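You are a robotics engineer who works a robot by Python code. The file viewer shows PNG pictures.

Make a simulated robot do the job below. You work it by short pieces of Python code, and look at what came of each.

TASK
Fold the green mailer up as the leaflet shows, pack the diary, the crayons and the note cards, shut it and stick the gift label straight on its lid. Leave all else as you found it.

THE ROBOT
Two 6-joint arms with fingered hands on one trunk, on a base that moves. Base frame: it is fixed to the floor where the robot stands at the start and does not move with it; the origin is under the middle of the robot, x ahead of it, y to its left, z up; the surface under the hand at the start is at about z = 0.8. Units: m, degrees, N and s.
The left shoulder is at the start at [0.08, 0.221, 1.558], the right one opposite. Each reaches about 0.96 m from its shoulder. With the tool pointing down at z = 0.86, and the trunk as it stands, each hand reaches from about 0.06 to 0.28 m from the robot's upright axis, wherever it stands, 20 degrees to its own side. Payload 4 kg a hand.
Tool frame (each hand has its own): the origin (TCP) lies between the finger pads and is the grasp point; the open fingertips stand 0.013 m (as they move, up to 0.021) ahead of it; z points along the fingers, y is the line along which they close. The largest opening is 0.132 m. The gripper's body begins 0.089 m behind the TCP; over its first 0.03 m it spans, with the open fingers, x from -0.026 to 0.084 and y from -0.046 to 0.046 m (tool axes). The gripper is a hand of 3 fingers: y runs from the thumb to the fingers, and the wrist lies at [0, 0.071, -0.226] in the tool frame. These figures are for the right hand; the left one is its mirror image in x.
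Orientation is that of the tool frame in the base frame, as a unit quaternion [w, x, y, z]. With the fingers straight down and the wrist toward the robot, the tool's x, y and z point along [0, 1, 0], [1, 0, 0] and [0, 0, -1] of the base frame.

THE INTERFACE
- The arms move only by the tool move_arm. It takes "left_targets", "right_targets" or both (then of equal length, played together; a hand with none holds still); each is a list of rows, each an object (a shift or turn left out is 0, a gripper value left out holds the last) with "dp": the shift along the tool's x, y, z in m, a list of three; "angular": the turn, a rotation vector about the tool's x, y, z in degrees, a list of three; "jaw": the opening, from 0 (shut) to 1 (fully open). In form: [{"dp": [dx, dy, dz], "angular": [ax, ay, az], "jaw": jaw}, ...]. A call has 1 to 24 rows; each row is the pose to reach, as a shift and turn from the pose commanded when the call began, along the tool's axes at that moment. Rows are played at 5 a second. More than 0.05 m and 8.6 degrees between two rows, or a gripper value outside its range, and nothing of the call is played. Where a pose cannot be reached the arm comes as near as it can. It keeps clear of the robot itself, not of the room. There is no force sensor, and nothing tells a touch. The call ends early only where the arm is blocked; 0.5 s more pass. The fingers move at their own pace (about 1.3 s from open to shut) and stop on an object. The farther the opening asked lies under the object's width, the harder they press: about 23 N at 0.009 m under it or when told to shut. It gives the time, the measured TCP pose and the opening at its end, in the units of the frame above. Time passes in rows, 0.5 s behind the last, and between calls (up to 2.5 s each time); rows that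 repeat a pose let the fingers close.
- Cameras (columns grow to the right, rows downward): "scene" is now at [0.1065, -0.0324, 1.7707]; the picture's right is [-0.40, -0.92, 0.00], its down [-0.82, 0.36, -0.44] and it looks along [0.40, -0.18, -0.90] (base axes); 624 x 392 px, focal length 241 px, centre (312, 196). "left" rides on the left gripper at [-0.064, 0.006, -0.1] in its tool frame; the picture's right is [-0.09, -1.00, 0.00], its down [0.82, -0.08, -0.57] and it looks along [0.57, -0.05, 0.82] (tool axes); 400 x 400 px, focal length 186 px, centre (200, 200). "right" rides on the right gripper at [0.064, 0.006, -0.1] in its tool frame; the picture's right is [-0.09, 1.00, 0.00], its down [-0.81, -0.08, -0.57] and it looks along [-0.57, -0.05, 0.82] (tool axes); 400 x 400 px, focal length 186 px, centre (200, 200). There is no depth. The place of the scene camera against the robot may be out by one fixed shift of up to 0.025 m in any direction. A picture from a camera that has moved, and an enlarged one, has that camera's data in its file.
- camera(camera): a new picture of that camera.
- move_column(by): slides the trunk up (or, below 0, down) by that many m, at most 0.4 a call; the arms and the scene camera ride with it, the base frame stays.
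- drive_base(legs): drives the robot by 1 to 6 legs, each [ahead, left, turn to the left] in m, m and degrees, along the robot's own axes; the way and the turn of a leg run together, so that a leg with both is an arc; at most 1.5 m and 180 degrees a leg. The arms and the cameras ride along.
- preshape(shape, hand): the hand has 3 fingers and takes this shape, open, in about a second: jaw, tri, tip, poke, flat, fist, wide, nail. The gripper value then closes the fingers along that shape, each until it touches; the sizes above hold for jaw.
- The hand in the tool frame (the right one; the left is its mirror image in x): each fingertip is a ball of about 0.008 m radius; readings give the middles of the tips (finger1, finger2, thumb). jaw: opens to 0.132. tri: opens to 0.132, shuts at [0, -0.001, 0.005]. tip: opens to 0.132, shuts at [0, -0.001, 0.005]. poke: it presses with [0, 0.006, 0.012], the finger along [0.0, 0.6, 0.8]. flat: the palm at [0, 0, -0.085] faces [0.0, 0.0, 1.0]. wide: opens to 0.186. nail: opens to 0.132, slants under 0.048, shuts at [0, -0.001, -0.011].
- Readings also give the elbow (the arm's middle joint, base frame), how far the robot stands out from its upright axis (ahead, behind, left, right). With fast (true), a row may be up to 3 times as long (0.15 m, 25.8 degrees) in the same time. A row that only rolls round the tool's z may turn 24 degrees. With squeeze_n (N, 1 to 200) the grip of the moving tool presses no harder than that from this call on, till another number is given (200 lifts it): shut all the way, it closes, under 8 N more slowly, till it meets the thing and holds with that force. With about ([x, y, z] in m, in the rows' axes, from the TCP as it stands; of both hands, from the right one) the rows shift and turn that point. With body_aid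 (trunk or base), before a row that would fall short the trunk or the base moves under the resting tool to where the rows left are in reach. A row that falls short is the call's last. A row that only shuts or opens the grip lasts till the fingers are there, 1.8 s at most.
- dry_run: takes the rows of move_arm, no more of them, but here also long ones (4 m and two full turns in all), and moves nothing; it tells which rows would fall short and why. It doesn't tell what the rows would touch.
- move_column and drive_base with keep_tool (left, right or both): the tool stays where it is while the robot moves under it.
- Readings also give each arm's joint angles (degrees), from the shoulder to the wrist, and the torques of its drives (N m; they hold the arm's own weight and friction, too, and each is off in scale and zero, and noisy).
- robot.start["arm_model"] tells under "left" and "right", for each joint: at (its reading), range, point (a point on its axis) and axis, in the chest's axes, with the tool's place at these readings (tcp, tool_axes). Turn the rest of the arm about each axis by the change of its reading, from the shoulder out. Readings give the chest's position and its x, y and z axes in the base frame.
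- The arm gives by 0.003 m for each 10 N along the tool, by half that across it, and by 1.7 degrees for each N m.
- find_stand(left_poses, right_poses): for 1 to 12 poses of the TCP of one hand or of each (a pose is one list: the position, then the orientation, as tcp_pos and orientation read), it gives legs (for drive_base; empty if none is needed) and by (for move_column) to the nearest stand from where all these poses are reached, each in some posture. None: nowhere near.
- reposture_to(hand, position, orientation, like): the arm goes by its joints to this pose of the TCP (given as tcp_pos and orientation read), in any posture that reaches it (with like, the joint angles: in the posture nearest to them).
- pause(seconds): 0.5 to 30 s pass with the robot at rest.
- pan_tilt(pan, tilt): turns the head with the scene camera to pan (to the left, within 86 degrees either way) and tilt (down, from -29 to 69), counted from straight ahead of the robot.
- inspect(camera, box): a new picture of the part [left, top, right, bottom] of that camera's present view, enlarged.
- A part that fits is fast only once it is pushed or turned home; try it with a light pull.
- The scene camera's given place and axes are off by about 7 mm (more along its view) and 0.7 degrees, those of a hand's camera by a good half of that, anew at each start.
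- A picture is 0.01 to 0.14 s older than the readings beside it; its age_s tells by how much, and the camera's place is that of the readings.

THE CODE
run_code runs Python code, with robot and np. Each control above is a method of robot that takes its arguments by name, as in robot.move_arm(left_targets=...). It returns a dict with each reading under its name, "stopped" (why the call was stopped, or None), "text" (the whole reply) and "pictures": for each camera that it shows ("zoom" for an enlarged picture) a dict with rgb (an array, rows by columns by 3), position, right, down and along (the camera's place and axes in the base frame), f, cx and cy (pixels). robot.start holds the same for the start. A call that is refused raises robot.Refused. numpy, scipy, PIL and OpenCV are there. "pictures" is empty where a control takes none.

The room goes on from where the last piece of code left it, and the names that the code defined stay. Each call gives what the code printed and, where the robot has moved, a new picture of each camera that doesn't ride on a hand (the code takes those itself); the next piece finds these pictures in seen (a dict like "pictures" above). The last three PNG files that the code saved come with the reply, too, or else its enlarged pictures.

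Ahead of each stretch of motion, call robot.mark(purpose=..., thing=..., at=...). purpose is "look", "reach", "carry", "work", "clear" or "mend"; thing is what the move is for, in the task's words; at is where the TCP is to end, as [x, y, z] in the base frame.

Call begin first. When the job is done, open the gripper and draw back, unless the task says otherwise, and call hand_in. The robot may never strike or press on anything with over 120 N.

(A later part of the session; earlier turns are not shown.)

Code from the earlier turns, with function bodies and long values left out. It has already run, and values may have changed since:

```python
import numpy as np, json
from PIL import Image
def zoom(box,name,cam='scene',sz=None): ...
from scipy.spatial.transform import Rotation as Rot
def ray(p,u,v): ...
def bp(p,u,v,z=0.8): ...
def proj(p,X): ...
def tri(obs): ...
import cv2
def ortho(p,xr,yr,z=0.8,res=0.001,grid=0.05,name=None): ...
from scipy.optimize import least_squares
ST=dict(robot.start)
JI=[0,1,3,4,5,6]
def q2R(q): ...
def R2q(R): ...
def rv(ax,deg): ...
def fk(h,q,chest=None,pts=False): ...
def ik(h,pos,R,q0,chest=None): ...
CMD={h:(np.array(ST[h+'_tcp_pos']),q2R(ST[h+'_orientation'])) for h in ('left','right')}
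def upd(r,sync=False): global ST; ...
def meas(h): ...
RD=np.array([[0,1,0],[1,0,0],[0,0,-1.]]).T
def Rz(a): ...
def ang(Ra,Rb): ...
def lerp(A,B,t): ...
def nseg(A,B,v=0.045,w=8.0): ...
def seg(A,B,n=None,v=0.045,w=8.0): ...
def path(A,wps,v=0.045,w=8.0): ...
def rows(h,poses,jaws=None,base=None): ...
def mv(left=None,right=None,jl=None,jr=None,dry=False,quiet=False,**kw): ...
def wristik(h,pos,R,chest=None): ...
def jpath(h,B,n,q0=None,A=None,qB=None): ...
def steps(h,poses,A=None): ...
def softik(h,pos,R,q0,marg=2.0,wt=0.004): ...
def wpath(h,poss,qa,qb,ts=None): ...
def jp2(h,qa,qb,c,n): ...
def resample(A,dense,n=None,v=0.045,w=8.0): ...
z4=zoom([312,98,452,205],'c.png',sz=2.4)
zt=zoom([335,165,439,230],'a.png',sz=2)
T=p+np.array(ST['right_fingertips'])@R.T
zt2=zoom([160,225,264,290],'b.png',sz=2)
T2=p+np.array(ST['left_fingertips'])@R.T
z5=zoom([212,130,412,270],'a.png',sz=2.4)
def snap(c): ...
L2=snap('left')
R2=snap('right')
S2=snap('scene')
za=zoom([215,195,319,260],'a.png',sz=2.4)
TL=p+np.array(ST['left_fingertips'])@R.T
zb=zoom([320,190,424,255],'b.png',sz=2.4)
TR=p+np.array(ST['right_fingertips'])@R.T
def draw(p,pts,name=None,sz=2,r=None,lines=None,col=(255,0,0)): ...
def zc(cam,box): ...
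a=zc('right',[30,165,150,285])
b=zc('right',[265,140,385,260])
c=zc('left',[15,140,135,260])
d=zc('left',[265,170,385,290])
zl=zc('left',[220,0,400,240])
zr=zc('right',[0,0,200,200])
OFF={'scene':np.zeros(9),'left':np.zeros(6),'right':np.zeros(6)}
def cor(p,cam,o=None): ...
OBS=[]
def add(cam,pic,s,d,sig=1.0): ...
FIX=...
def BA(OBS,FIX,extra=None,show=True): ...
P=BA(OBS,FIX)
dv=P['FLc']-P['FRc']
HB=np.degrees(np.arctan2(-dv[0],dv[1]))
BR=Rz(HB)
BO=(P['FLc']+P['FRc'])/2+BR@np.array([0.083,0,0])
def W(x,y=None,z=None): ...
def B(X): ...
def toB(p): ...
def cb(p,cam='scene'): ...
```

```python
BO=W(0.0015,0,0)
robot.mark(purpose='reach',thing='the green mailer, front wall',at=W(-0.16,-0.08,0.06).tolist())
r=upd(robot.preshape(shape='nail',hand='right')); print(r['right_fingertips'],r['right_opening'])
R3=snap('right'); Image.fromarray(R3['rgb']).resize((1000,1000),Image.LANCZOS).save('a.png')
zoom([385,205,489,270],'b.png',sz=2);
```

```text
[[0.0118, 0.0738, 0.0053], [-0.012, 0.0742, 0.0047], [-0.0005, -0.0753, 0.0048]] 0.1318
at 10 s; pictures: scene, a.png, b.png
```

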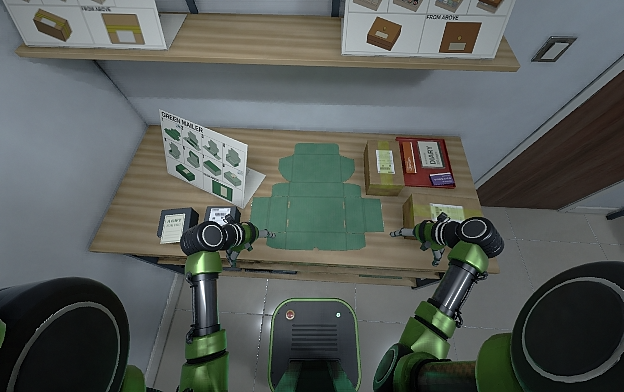

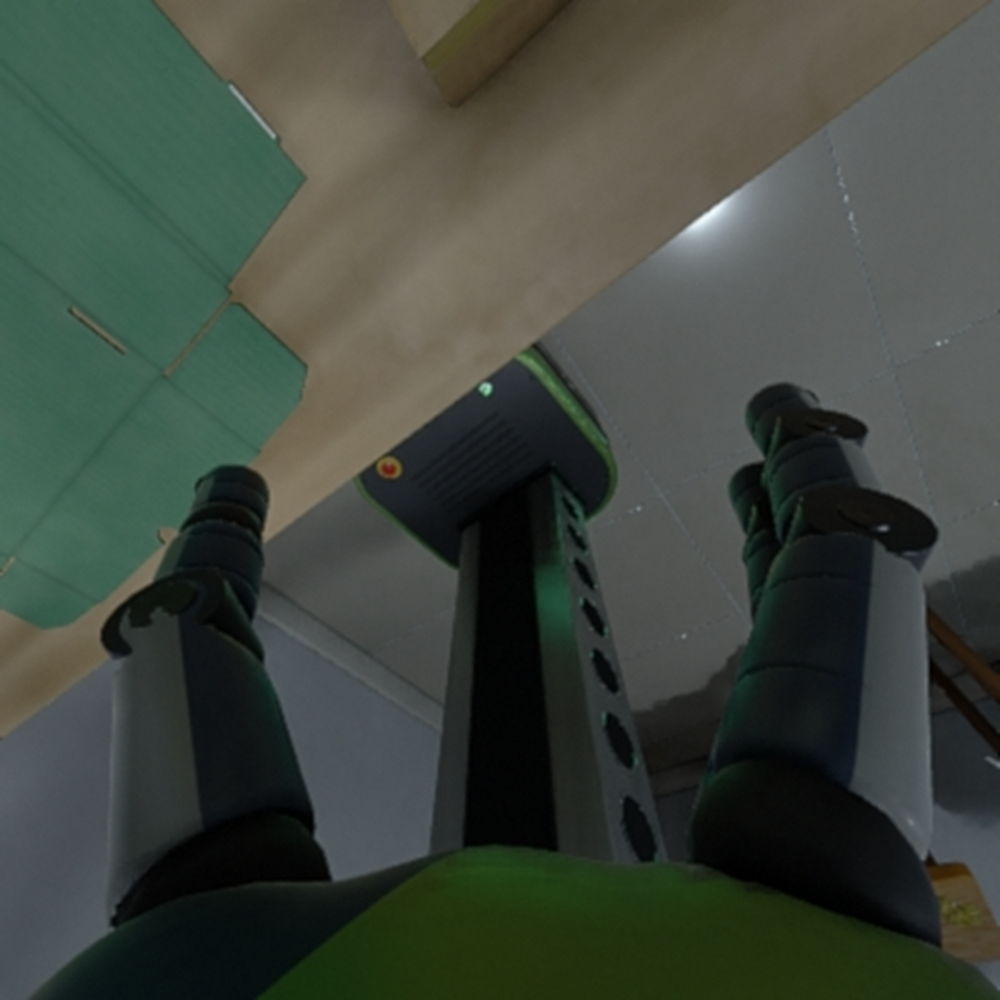

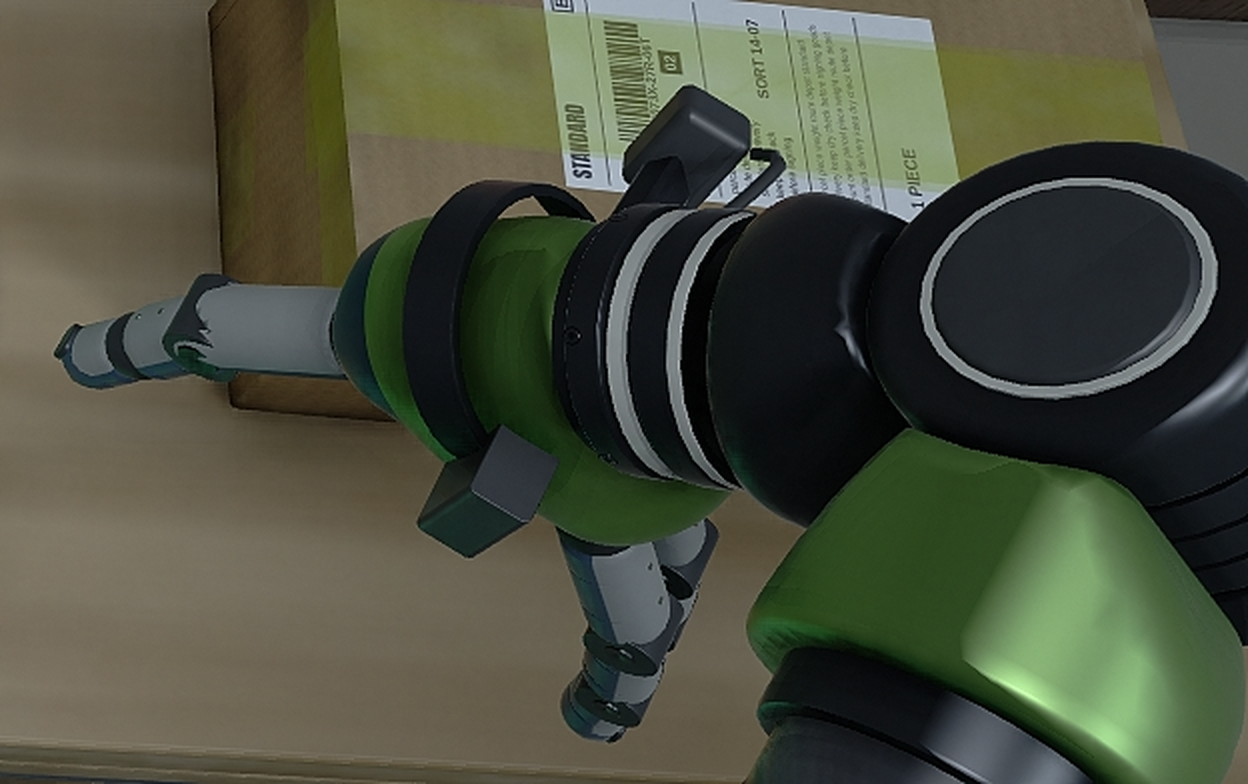

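```python
def ori(yaw,az=0,lean=0):
    """blank-frame orientation: tool down, tool y toward azimuth yaw; wrist leaned toward azimuth az"""
    d=np.array([np.cos(np.radians(az)),np.sin(np.radians(az)),0])
    return rv(np.cross([0,0,1],d),lean)@Rz(yaw)@RD
def PW(p,R,tip=(0,0,0)):
    """world pose such that tool point 'tip' is at blank-frame p"""
    return (W(np.array(p,float)-R@np.array(tip,float)),BR@R)
def PB(P): return (B(P[0]),BR.T@P[1])
def chest(dz=0): return (np.array(ST['chest position'])+[0,0,dz],np.array(ST['chest axes']).T)
print(B(ST['chest position']))
def show(h,P,dz=0):
    s=wristik(h,P[0],P[1],chest(dz)); print(h,B(P[0]),[q[JI].round(0).astype(int).tolist() for q in s])
for yaw in (-150,-155,-160,-165):
    show('right',PW([-0.15,-0.09,0.01],ori(yaw,yaw,10)),-0.12)
    show('right',PW([-0.04,-0.09,0.05],ori(yaw,yaw,10)),-0.12)
for yaw in (100,125,145):
    show('left',PW([0.02,0.05,0.012],ori(yaw)),-0.12)
    show('left',PW([0.0,0.05,0.012],ori(yaw,180,30)),-0.12)
```

```text
[-0.5268 -0.0018  0.7549]
right [-0.15 -0.09  0.01] [[-20, -25, 111, 12, -38, 164]]
right [-0.04 -0.09  0.05] [[-13, -9, 105, 17, -49, 158], [-13, -9, 105, -163, 49, -22]]
right [-0.15 -0.09  0.01] []
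right [-0.04 -0.09  0.05] [[-14, -9, 106, 10, -47, 167]]
right [-0.15 -0.09  0.01] [[-25, -25, 111, -7, -37, -171]]
right [-0.04 -0.09  0.05] []
right [-0.15 -0.09  0.01] [[-27, -24, 111, -16, -38, -159], [-27, -24, 111, 164, 38, 21]]
right [-0.04 -0.09  0.05] []
left [0.02  0.05  0.012] [[-13, 15, 74, 38, -75, 107], [-13, 15, 74, -142, 75, -73]]
left [0.    0.05  0.012] [[-18, -5, 91, 39, -47, 89], [-18, -5, 91, -141, 47, -91]]
left [0.02  0.05  0.012] [[-15, 11, 80, 28, -61, 132], [-15, 11, 80, -152, 61, -48]]
left [0.    0.05  0.012] [[-21, -7, 92, 32, -28, 115], [-21, -7, 92, -148, 28, -65]]
left [0.02  0.05  0.012] [[-18, 9, 82, 14, -53, 158]]
left [0.    0.05  0.012] [[-25, -8, 91, -1, -16, 163]]
at 10 s; pictures: none, as the robot has not moved
```

```python
def go(left=None,right=None,jl=None,jr=None,v=0.045,w=8.0,n=None,**kw):
    D={}
    for h,wp in (('left',left),('right',right)):
        if wp is not None: D[h]=wp if isinstance(wp,list) else [wp]
    nn=n or max(len(resample(CMD[h],D[h],v=v,w=w)) for h in D)
    R={h:resample(CMD[h],D[h],nn,v=v,w=w) for h in D}
    return mv(R.get('left'),R.get('right'),jl,jr,**kw)
A_=PW([0.02,0.05,0.18],ori(125)); B_=PW([-0.15,-0.10,0.18],ori(-150,-150,0))
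robot.mark(purpose='reach',thing='the green mailer, base and front wall',at=W(-0.15,-0.10,0.06).tolist())
go(A_,B_,dry=True)
go(A_,B_,jl=0.35,jr=0.25)
def column(by,**kw):
    r=upd(robot.move_column(by=by,**kw)); 
    for h in CMD:
        if kw.get('keep_tool') not in (h,'both'): CMD[h]=(CMD[h][0]+[0,0,by],CMD[h][1])
        print(h,meas(h)[0]-CMD[h][0])
    return r
column(-0.12)
print(ST['right_fingertips'],ST['right_opening'],ST['left_fingertips'],ST['chest position'])
R3=snap('right'); L3=snap('left'); Image.fromarray(np.hstack([L3['rgb'],R3['rgb']])).resize((1600,800),Image.LANCZOS).save('a.png')
zq=zc('right',[130,140,270,280]); Image.fromarray(zq['rgb']).resize((1000,1000),Image.LANCZOS).save('b.png')
```

```text
every row is in reach
left fingertips at the last pose, as now bent (base frame): [[0.544, -0.43, 0.979], [0.523, -0.441, 0.979], [0.603, -0.567, 0.981]]
right fingertips at the last pose, as now bent (base frame): [[0.319, -0.67, 0.978], [0.31, -0.648, 0.978], [0.452, -0.601, 0.979]]
left pos [ 0.5671 -0.5027  0.9855] err [-0.0023 -0.0014  0.002 ] angerr 0.1 open 0.0451 q [-15.9, 9.2, 0.0, 90.0, 26.4, -68.7, 137.2]
right pos [ 0.3838 -0.6311  0.9853] err [ 0.0014 -0.0015  0.0018] angerr 0.4 open 0.0324 q [-19.1, -20.6, 0.0, 119.7, 7.3, -59.7, 168.8]
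left [-0.0041 -0.0019  0.0022]
right [ 0.0023 -0.0019  0.0008]
[[0.012, 0.025, -0.0104], [-0.0118, 0.0245, -0.0118], [-0.0008, -0.0252, -0.0124]] 0.033 [[-0.0117, 0.0313, 0.0053], [0.0123, 0.031, 0.0043], [-0.0006, -0.0327, 0.0034]] [0.0219, -0.4862, 1.4387]
at 14 s; pictures: scene, a.png, b.png
```

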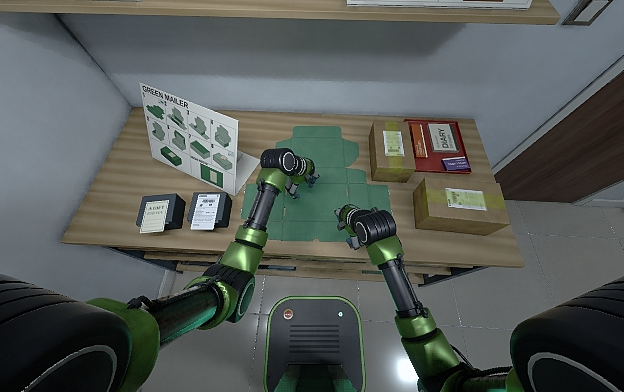

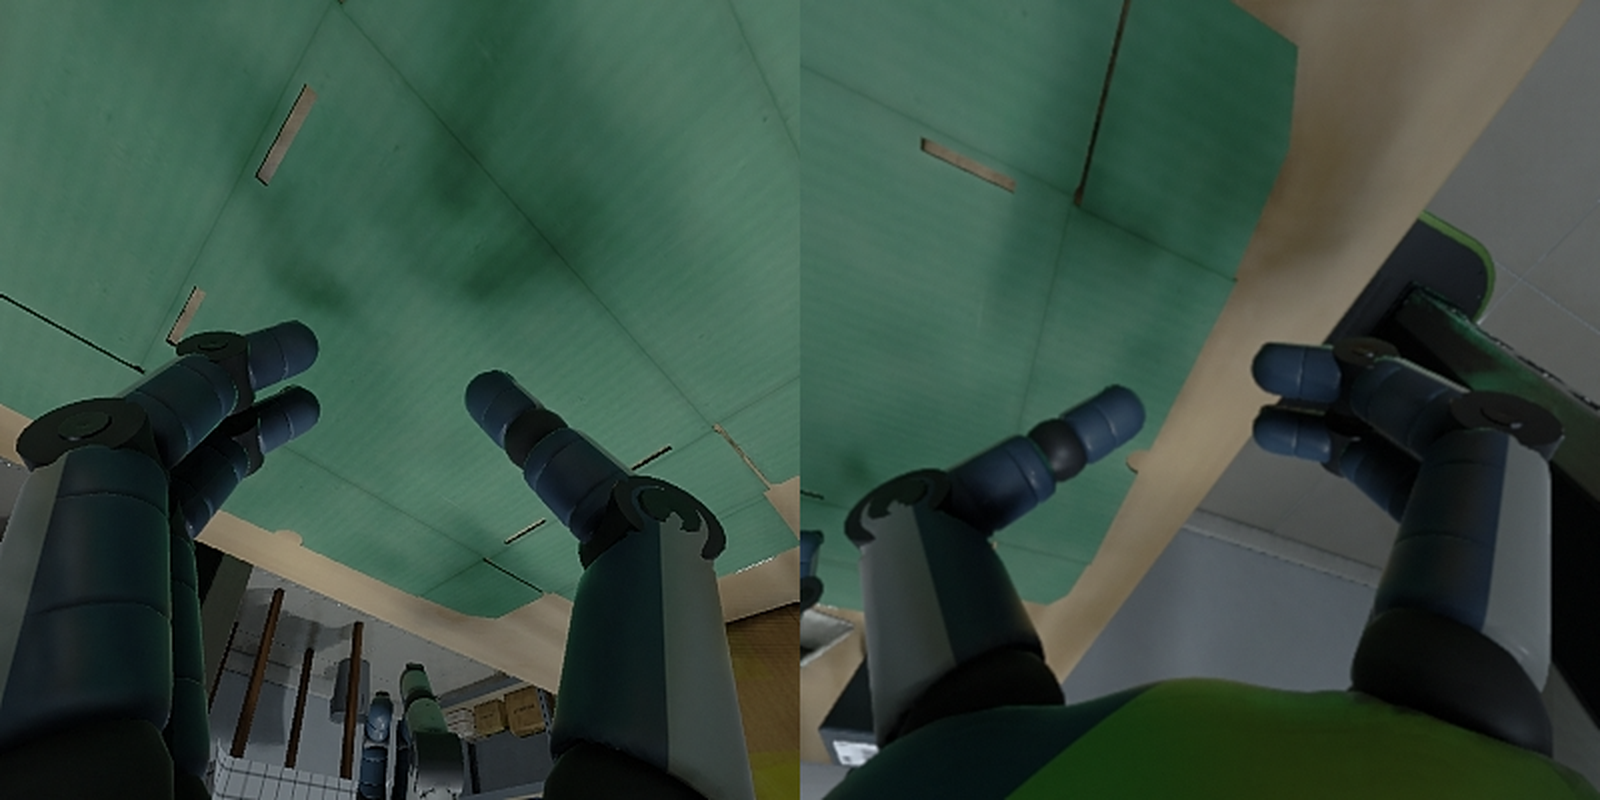

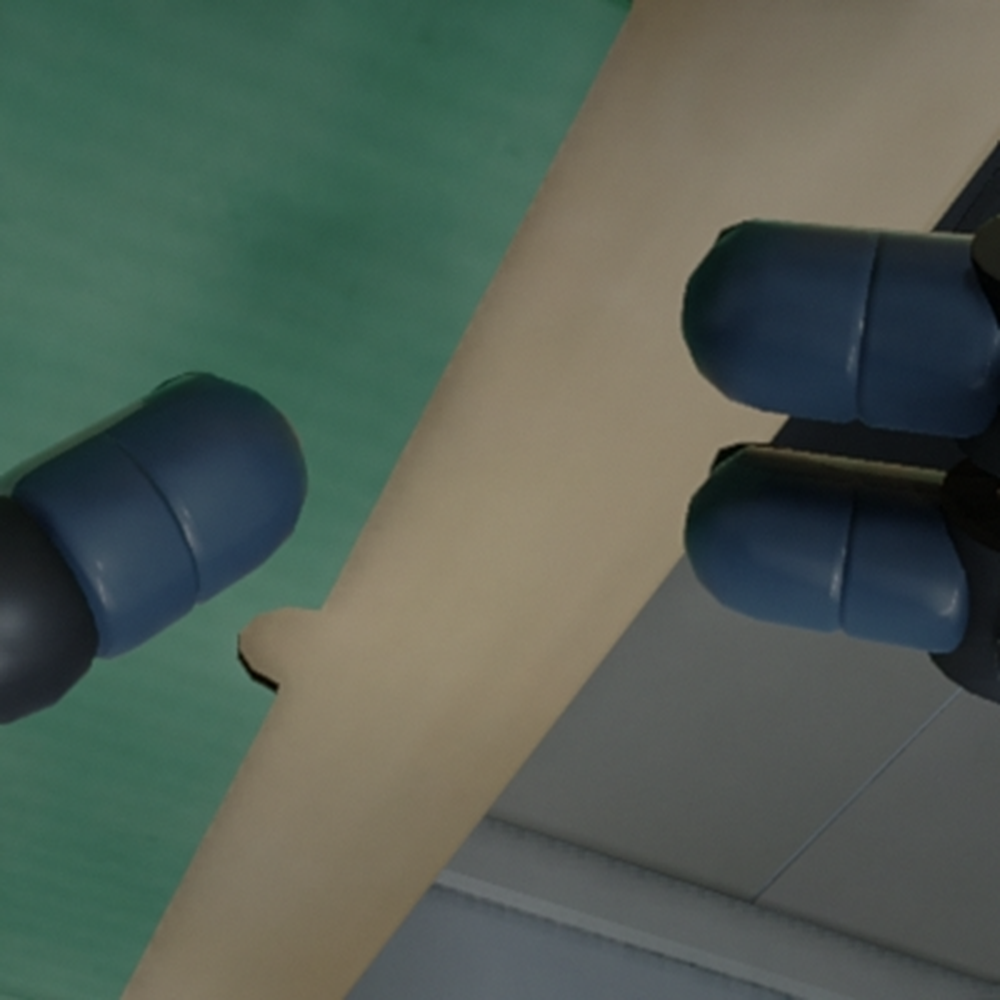

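```python
z6=zoom([318,195,422,260],'a.png',sz=2.4)
zq2=zc('left',[165,320,235,390]); Image.fromarray(zq2['rgb']).resize((1000,1000),Image.LANCZOS).save('b.png')
z7=zoom([262,150,366,215],'c.png',sz=2.4)
```

```text
at 14 s; pictures: a.png, b.png, c.png
```

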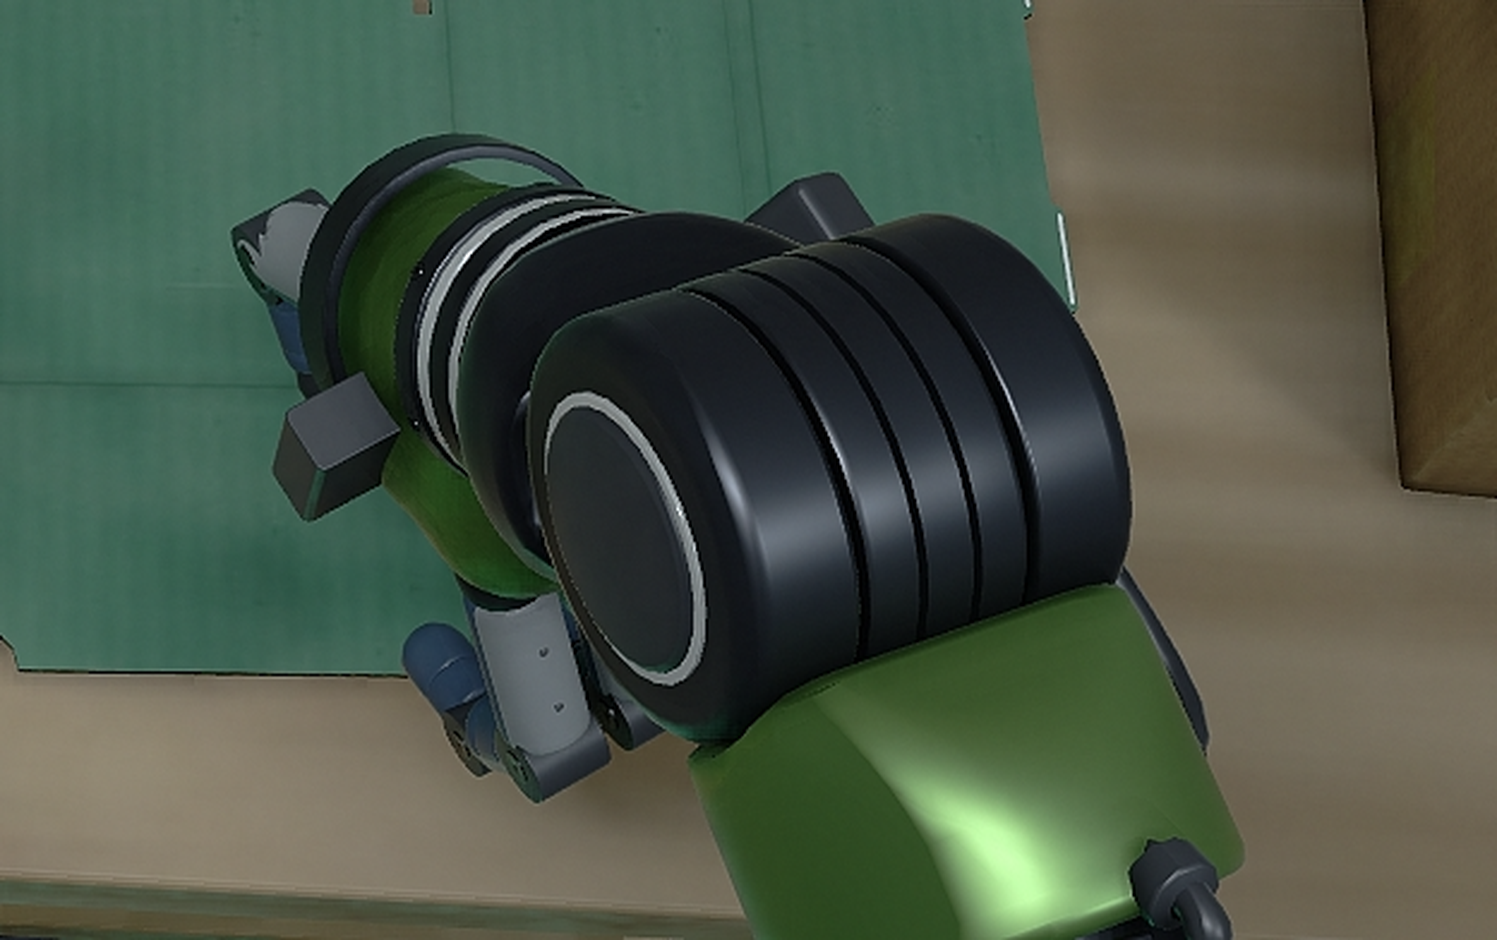

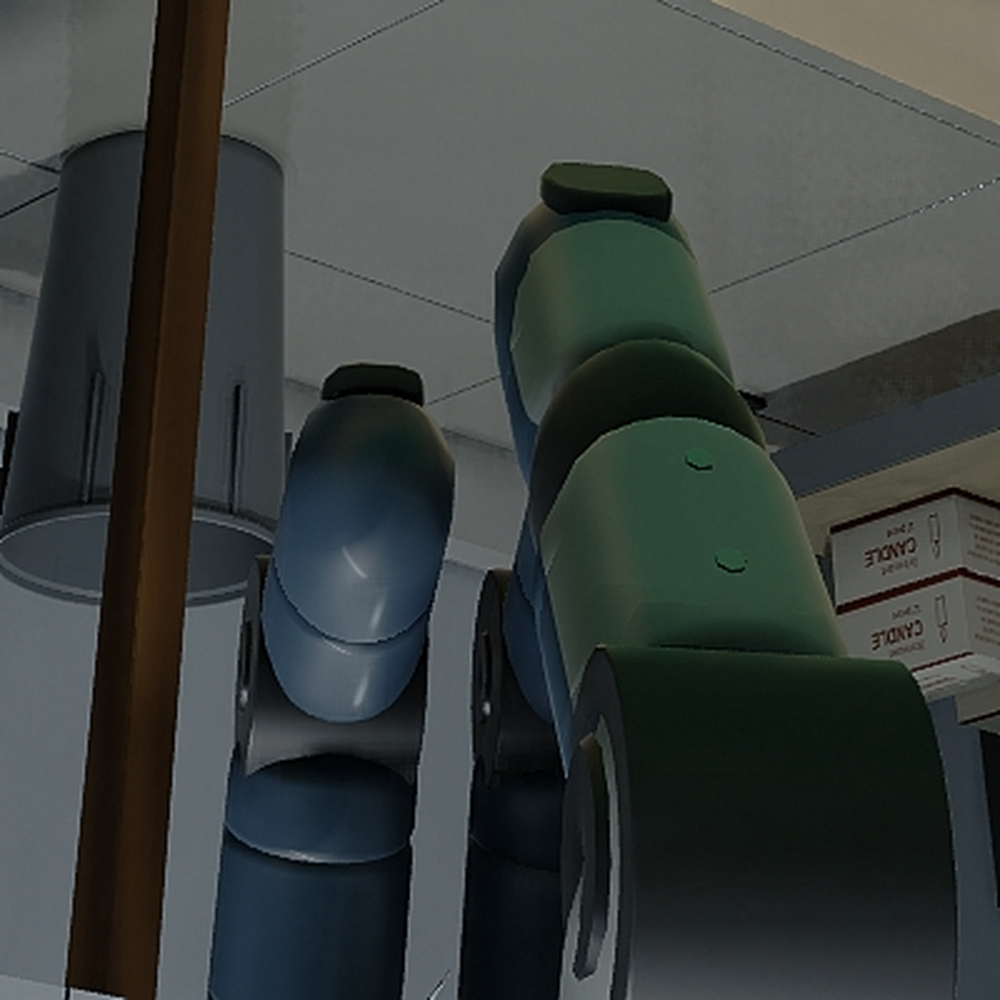

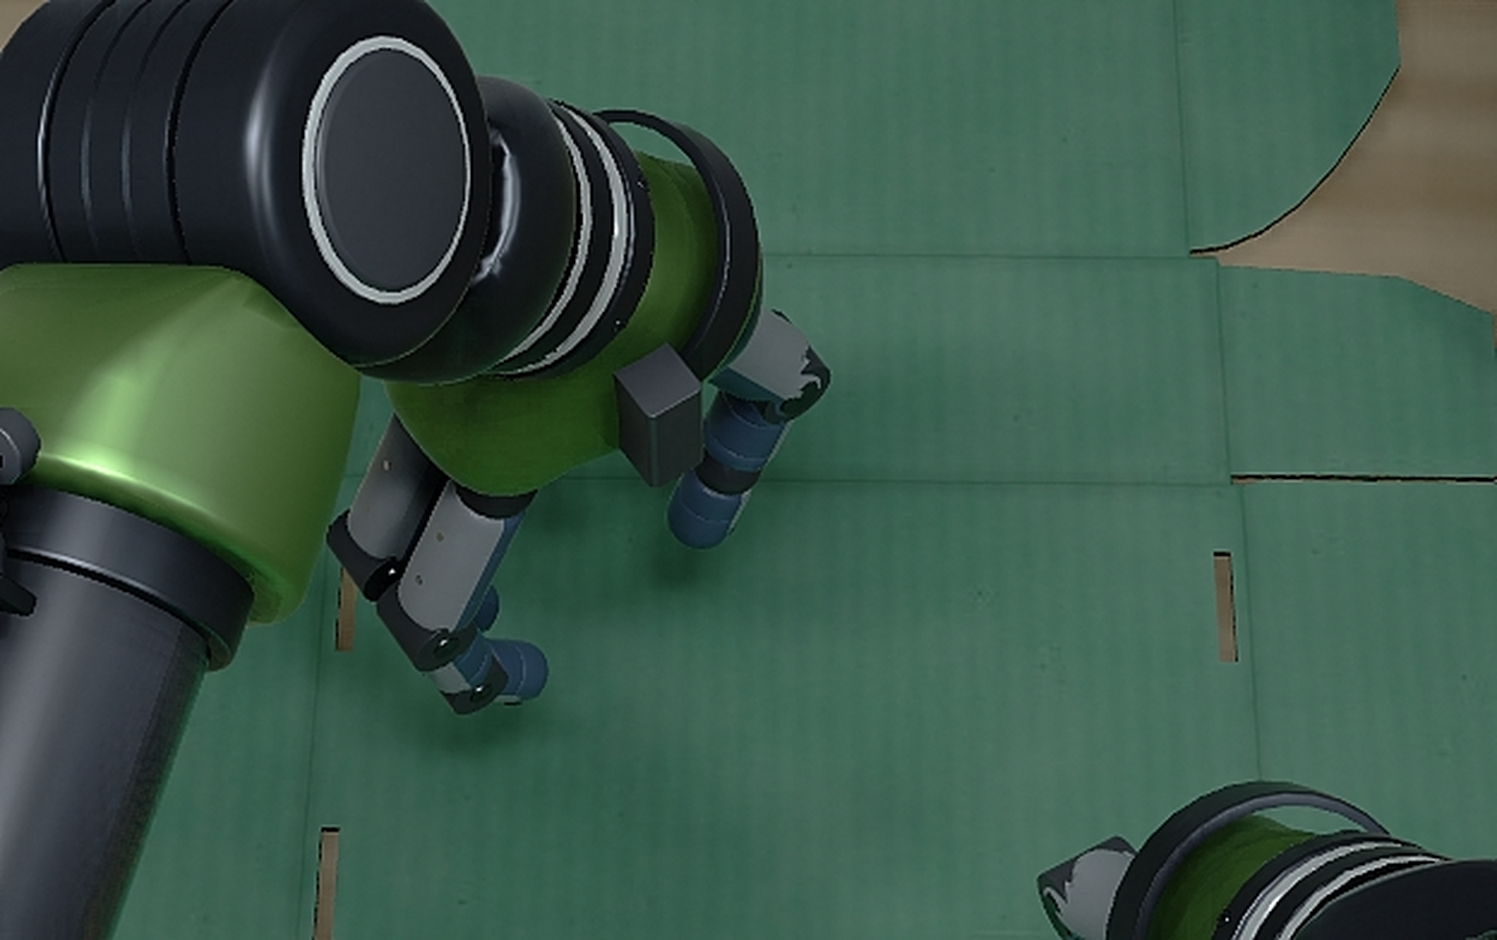

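```python
add('left',L3,2,dict(sLf=(199,290),sLn=(172,343),FLc=(146,373),sRn=(505,542),sRf=(544,521),FRc=(485,559),sLb1=(311,87),sLb0=(262,181),sRb1=(670,448),BRc=(716,426)),0.6)
add('right',R3,2,dict(FRc=(1079-800,205),FRw=(1238-800,281),FRe=(1298-800,46),sRf=(922-800,145),sRn=(1015-800,186)),0.6)
add('scene',z7,2.4,dict(sLf=(330,829),sLb0=(344,650),sRb1=(1221,553),BRc=(1232,480)))
add('scene',za,2.4,dict(sLb1=(1067,89),sLb0=(1061,189)))
add('scene',zb,2.4,dict(sRb1=(338,171),BRc=(347,102)))
p,R=meas('right'); TR3=p+np.array(ST['right_fingertips'])@R.T
pl_,Rl_=meas('left'); TL3=pl_+np.array(ST['left_fingertips'])@Rl_.T
FIX+=[('scene',z7,TL3[2],701/2.4,516/2.4,2),('scene',z7,TL3[1],517/2.4,670/2.4,2),('scene',z6,TR3[1],436/2.4,657/2.4,2),
 ('right',zq,TR3[2],215/2.5,478/2.5,3),('right',zq,TR3[0],775/2.5,315/2.5,3),('right',zq,TR3[1],765/2.5,535/2.5,3),
 ('left',L3,TL3[2],491/2,396/2,1.2),('left',L3,TL3[0],292/2,347/2,1.2),('left',L3,TL3[1],296/2,410/2,1.2)]
P=BA(OBS,FIX)
for k,v in P.items(): print(k,B(v))
cz=cor(zq2,'left'); print('cam in right tool',R.T@(cz['position']-p))
Image.fromarray(np.hstack([draw(cz,TR3,r=0.008,sz=2.2),draw(cor(zq,'right'),TR3,r=0.008,sz=2.2)])).save('a.png')
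```

```text
{'scene': array([-0.0064,  0.0006,  0.0029, -0.0032, -0.004 , -0.0003,  0.0016,  0.0004, -0.0157]), 'left': array([ 0.0012, -0.0024,  0.0036,  0.0039,  0.0049, -0.004 ]), 'right': array([-0.0004,  0.0009, -0.008 ,  0.0075,  0.0048, -0.0024])} rms 0.583819820385856
[-0.2 -0.   0.1 -0.   0.1 -0.  -0.   0.   0.4 -0.9 -0.2 -0.6 -0.4 -0.1  1.2  0.  -0.3 -0.1  0.1  0.2  0.   0.5 -0.3  0.1  0.8 -0.6  0.2  0.1  0.7
  0.5 -0.1 -0.  -0.5 -0.   0.4 -0.7 -0.1 -0.  -0.2 -0.2  0.  -0.4  0.8 -0.1 -0.1  0.1 -0.   0.   0.  -0.  -0.3  0.4 -0.   0.1  0.7  0.5  0.  -0.4
 -0.1 -0.2  0.3 -0.1  0.   0.1  0.2  0.7  0.5  0.1  0.   0.1 -0.4  0.2 -0.8  0.1  0.6  0.6  0.2  0.5 -0.4 -0.2  0.6  0.3 -0.3 -0.2 -0.6  0.   0.3
  0.2  0.   0.  -0.6  0.  -0.8  0.  -0.6 -0.1 -0.6  0.1  0.2  0.6 -0.1 -0.1 -0.3  0.8 -0.4  0.5  0.   0.4  0.4 -0.1  0.2 -0.6 -0.9 -0.2 -0.1 -0.5
 -0.2 -0.6  0.2 -0.5 -1.3 -0.6 -1.1 -0.7  0.  -0.3 -0.4  0.8  0.2 -1.   1.4  0.8  1.1 -0.2  1.5  0.4 -0.3 -1.8  0.3 -1.1  1.6  0.2  0.4  0.6  0.8
  2.3 -0.7 -0.6 -1.1  0.5 -0.2 -1.8 -0.2 -0.2 -0.5  0.6 -0.4  0.1  0.1  0.9]
BRc [ 0.0832 -0.1246  0.0022]
FLc [-0.0847  0.1227  0.0002]
FLe [-0.1392  0.1992  0.0008]
FLe2 [-0.1518  0.1743  0.0016]
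FLw [-0.1569  0.1226 -0.0004]
FRc [-0.0845 -0.1251  0.0008]
FRe [-0.1388 -0.2014  0.    ]
FRe2 [-0.1509 -0.1767 -0.0001]
FRw [-0.1568 -0.1246  0.0002]
RiF [-0.0769 -0.2815  0.0025]
RoF [-0.0836 -0.2031  0.0013]
btn [-0.3773  0.1351 -0.5413]
led [-0.374  -0.1323 -0.5423]
sLb0 [0.0265 0.1187 0.0006]
sLb1 [ 0.0607  0.1197 -0.0008]
sLf [-0.0273  0.1191  0.0011]
sLn [-0.0604  0.1187  0.0001]
sRb1 [ 0.0592 -0.1205  0.0027]
sRf [-0.0276 -0.1207  0.0017]
sRn [-0.0604 -0.1209  0.001 ]
cam in right tool [-0.0577 -0.2823 -0.0981]
at 14 s; pictures: a.png
```

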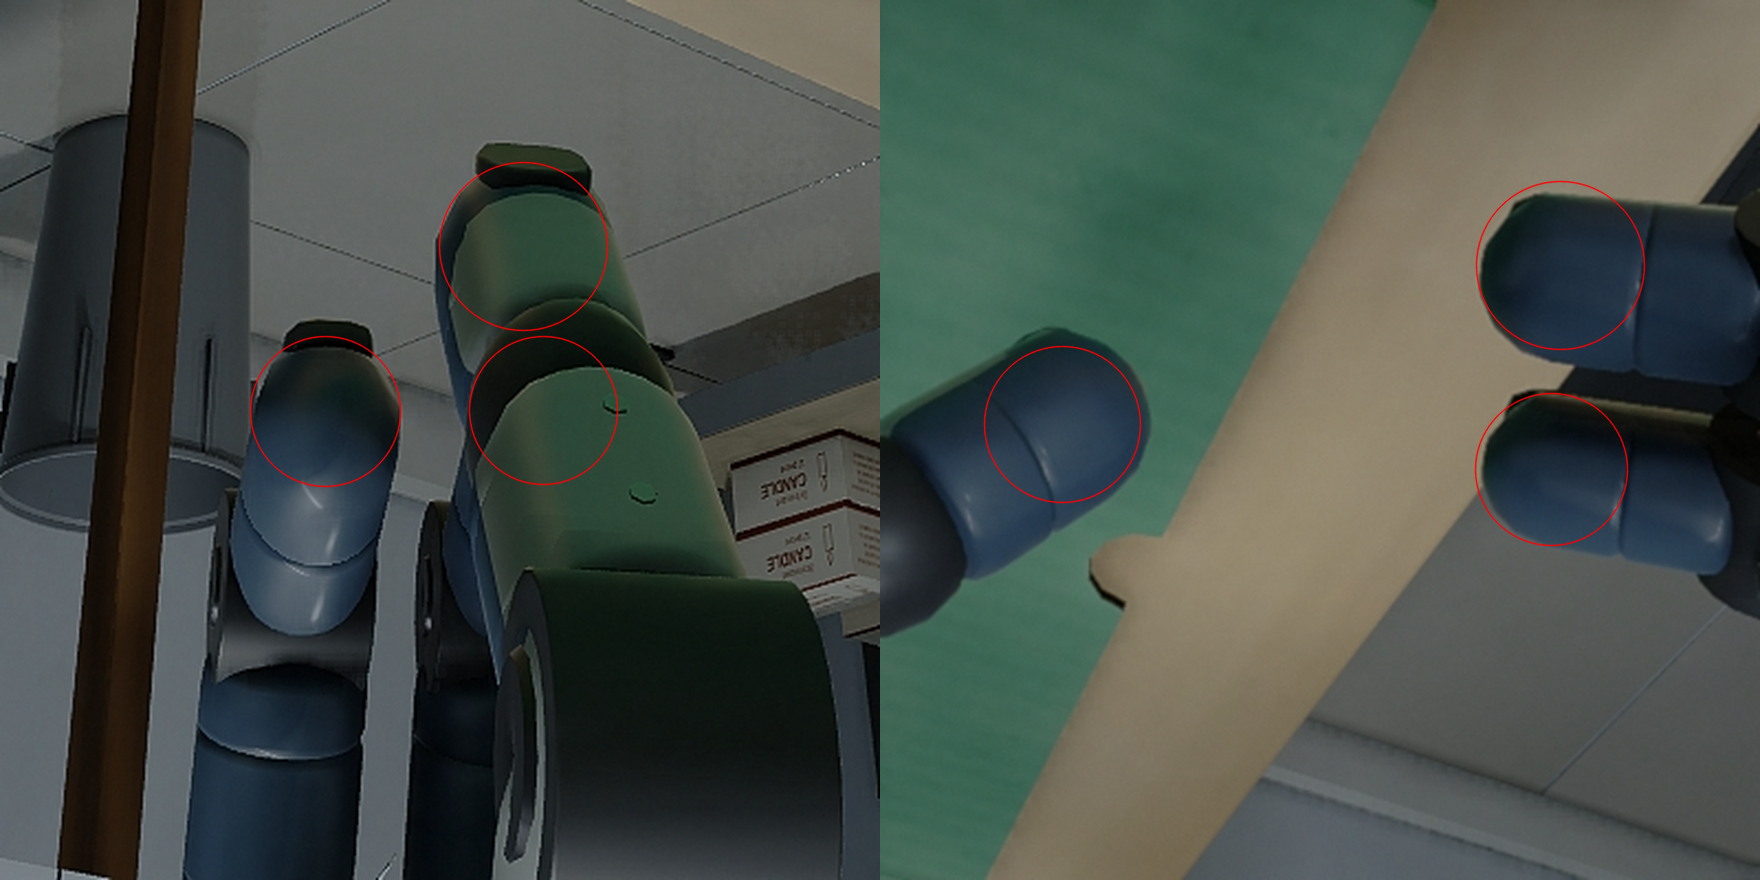

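```python
BO=W(-0.0003,-0.0008,-0.0008)
def nudge(h,k=0.5):
    p,R=meas(h); CMD[h]=lerp(CMD[h],(p,R),k)
CMD['left']=(CMD['left'][0]+[-0.0032,-0.0016,0.002],CMD['left'][1]); CMD['right']=(CMD['right'][0]+[0.0018,-0.0017,0.0013],CMD['right'][1])
NAIL1=np.array([0.012,0.021,-0.001])
Rn=ori(-151,-151,8)
H1=PW([0.015,0.055,0.0115],ori(125))
N0=PW([-0.168,-0.112,-0.001],Rn,NAIL1)
show('right',N0)
robot.mark(purpose='reach',thing='the green mailer, base and front wall',at=N0[0].tolist())
a_=path(CMD['left'],[PW([0.015,0.055,0.022],ori(125))],v=0.02)+path(PW([0.015,0.055,0.022],ori(125)),[H1],v=0.006)
N00=PW([-0.168,-0.112,0.009],Rn,NAIL1)
b_=path(CMD['right'],[N00],v=0.02)+path(N00,[N0],v=0.005)
t0={h:ST[h+'_joint torques'] for h in CMD}
mv(a_,b_)
def st():
    for h in CMD: print(h,'B',B(meas(h)[0]),'tips',ST[h+'_fingertips'],'tq',ST[h+'_joint torques'])
print(t0); st()
def hands(name='a.png',s=2):
    global LP,RP
    LP=snap('left');RP=snap('right'); Image.fromarray(np.hstack([LP['rgb'],RP['rgb']])).resize((800*s,400*s),Image.LANCZOS).save(name)
hands()
zq=zc('right',[170,130,310,270]); Image.fromarray(zq['rgb']).resize((1000,1000),Image.LANCZOS).save('b.png')
```

```text
right [-0.1555 -0.0914  0.0009] [[-20, -25, 110, 9, -38, 167]]
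left pos [ 0.5645 -0.4976  0.8179] err [-0.0001 -0.0011  0.0037] angerr 0.2 open 0.0467 q [-15.2, 9.0, 0.0, 82.1, 28.6, -61.8, 132.1]
right pos [ 0.376  -0.6204  0.8034] err [-0.0016  0.0007 -0.0002] angerr 0.2 open 0.0331 q [-21.4, -25.0, 0.0, 110.4, 7.9, -38.0, 169.3]
{'left': [-1.8, 12.44, -1.5, 8.69, 0.24, 0.39, 0.17], 'right': [1.01, 3.71, -2.38, 9.34, -0.05, 0.53, -0.02]}
left B [0.015  0.0539 0.0152] tips [[-0.0117, 0.0313, 0.0053], [0.0123, 0.031, 0.0043], [0.0, -0.0306, 0.0044]] tq [-0.06, 8.55, -1.32, 5.69, -0.43, 0.38, -0.18]
right B [-0.1572 -0.0908  0.0007] tips [[0.012, 0.025, -0.0104], [-0.0118, 0.0245, -0.0118], [-0.0008, -0.0252, -0.0124]] tq [1.49, 2.58, -2.42, 8.76, -0.12, 0.67, -0.02]
at 16 s; pictures: scene, a.png, b.png
```

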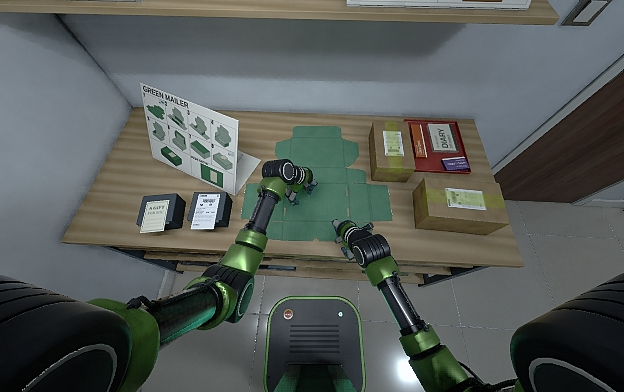

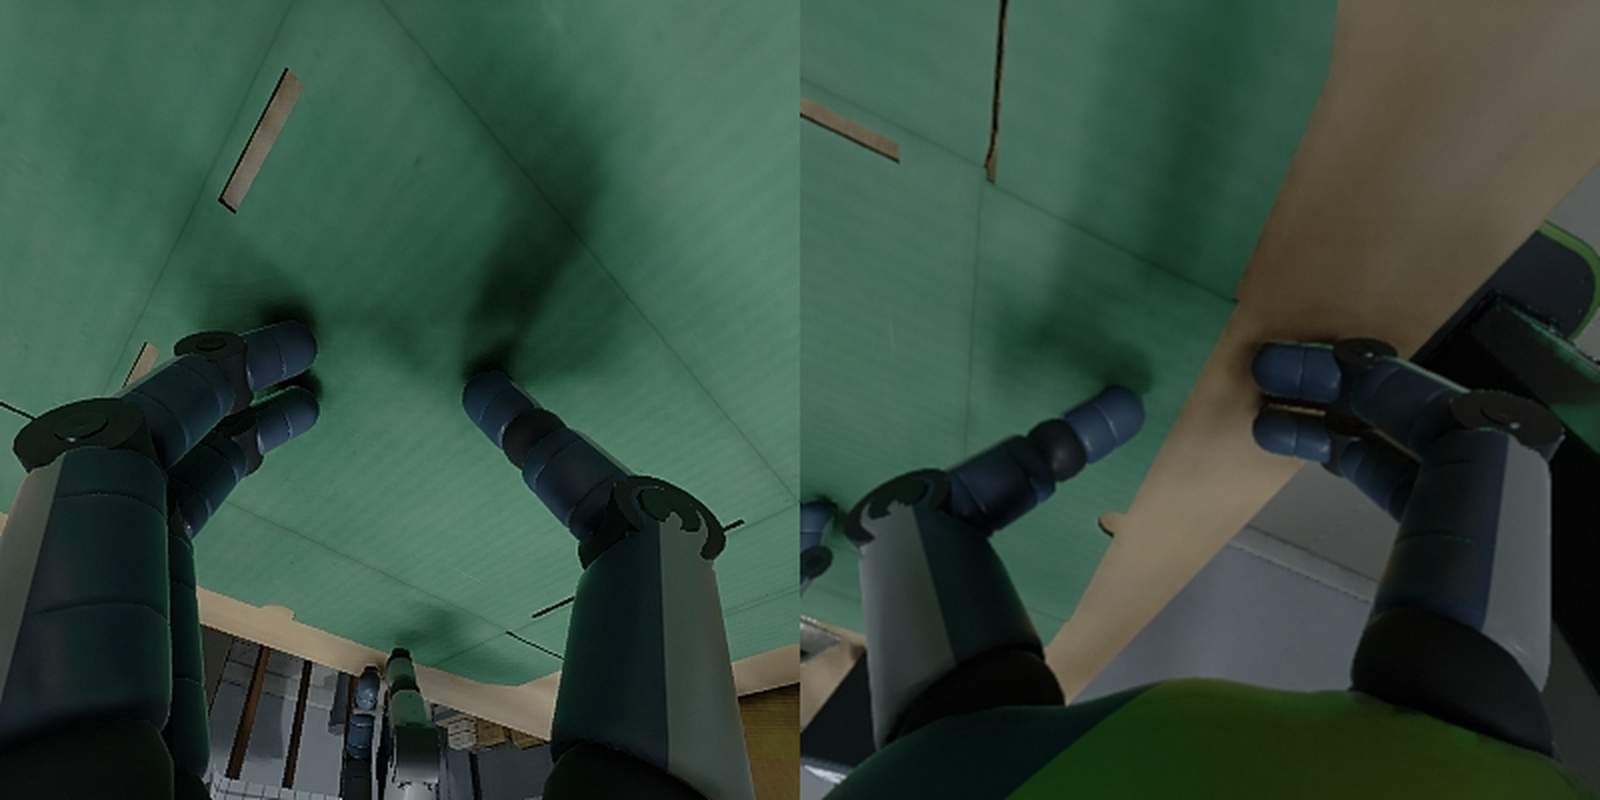

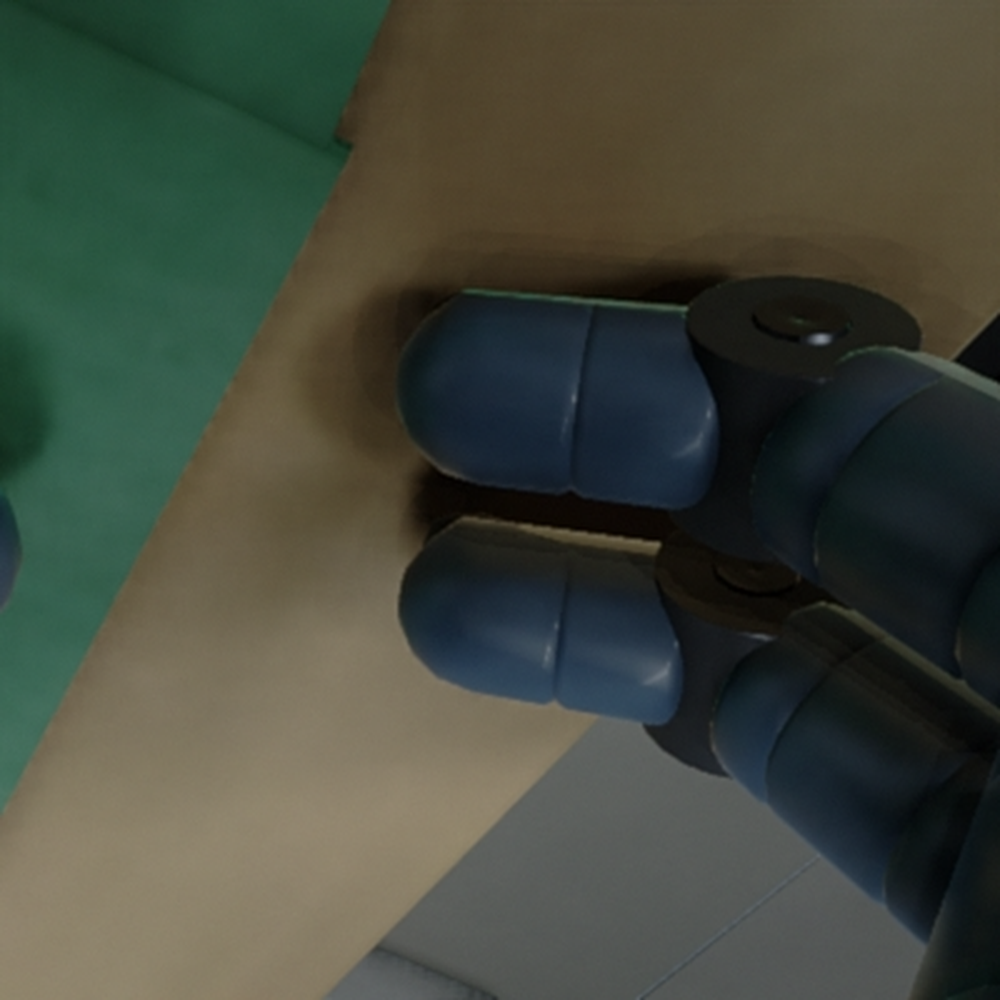

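```python
for k,(u0,v0),(u1,v1) in (('FRc',(279,205),(192,181)),('FRw',(438,281),(438,302)),('sRn',(215,186),(99,155))):
    X,e=tri([(cor(R3,'right'),u0/2,v0/2),(cor(RP,'right'),u1/2,v1/2)]); print(k,B(X),e,B(P[k]))
zq2=zc('left',[170,305,230,365]); 
p,R=meas('right'); TR3=p+np.array(ST['right_fingertips'])@R.T; print(B(TR3))
draw(cor(zq2,'left'),TR3,'b.png',r=0.008,sz=2.5)
z6=zoom([310,210,414,275],'a.png',sz=2.4)
```

```text
FRc [-0.084  -0.1242 -0.0003] [np.float64(0.0003399617645946717), np.float64(0.00033996176459465545)] [-0.0842 -0.1243  0.0016]
FRw [-0.1567 -0.124   0.0001] [np.float64(0.0003414339674640195), np.float64(0.0003414339674640838)] [-0.1565 -0.1238  0.001 ]
sRn [-0.0594 -0.1199 -0.0005] [np.float64(1.4374162936756103e-05), np.float64(1.4374162936976176e-05)] [-0.0601 -0.1201  0.0018]
[[-0.1743 -0.114   0.0076]
 [-0.1856 -0.093   0.009 ]
 [-0.1372 -0.0788  0.0164]]
at 16 s; pictures: b.png, a.png
```

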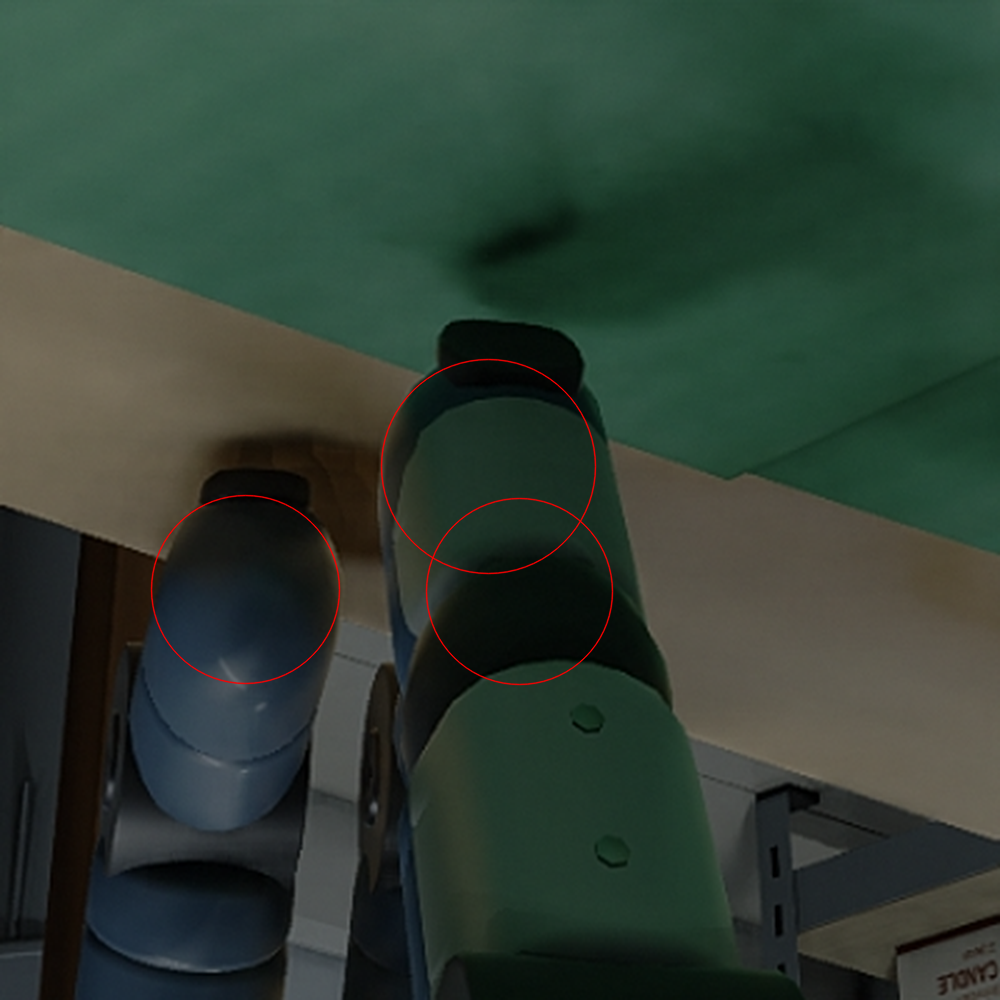

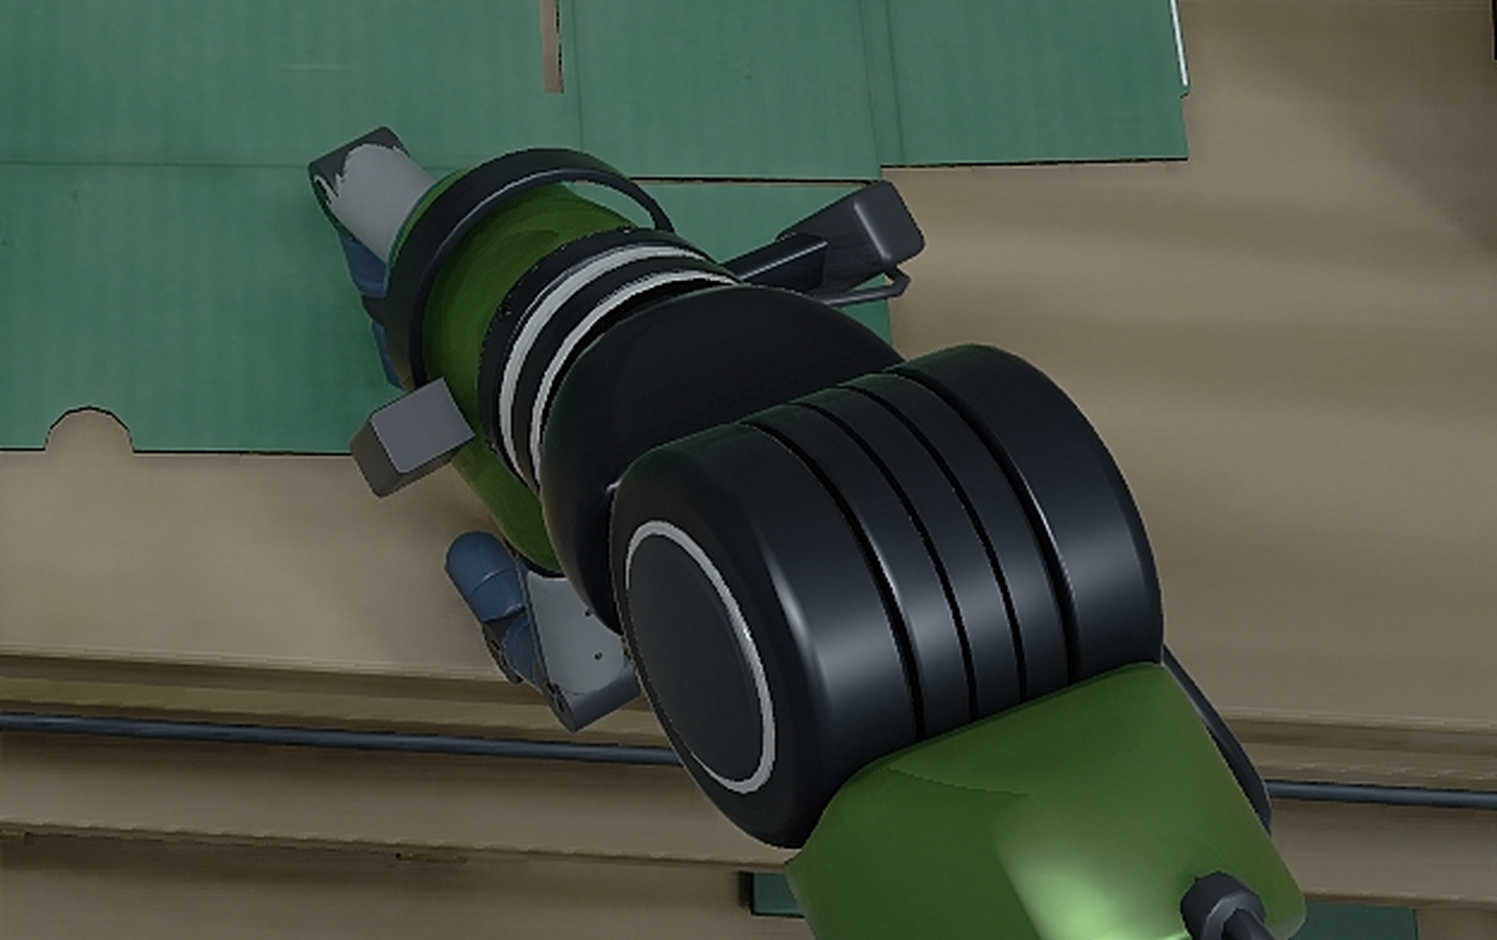

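```python
N1=PW([-0.166,-0.111,-0.0038],Rn,NAIL1); N2=PW([-0.1515,-0.107,-0.0038],Rn,NAIL1)
robot.mark(purpose='work',thing='the green mailer, front wall',at=N2[0].tolist())
mv(None,[N1]+seg(N1,N2,5)); st(); hands()
zq=zc('right',[170,130,310,270]); Image.fromarray(zq['rgb']).resize((1000,1000),Image.LANCZOS).save('b.png')
zq2=zc('left',[160,295,240,375]); Image.fromarray(zq2['rgb']).resize((1000,1000),Image.LANCZOS).save('c.png')
```

```text
right pos [ 0.3933 -0.6185  0.8002] err [-0.0013 -0.0003 -0.0006] angerr 0.5 open 0.0343 q [-20.9, -22.3, 0.0, 108.3, 8.0, -38.9, 168.9]
left B [0.0154 0.0555 0.0154] tips [[-0.0117, 0.0313, 0.0053], [0.0123, 0.031, 0.0043], [0.0, -0.0321, 0.0038]] tq [0.3, 8.21, -1.39, 4.78, 0.28, 0.04, 0.18]
right B [-0.1403 -0.0868 -0.0025] tips [[0.0114, 0.0268, -0.0089], [-0.0118, 0.0245, -0.0118], [-0.0008, -0.0252, -0.0124]] tq [1.31, 4.73, -3.15, 9.27, -0.3, 1.14, -0.07]
at 18 s; pictures: scene, a.png, b.png, c.png
```

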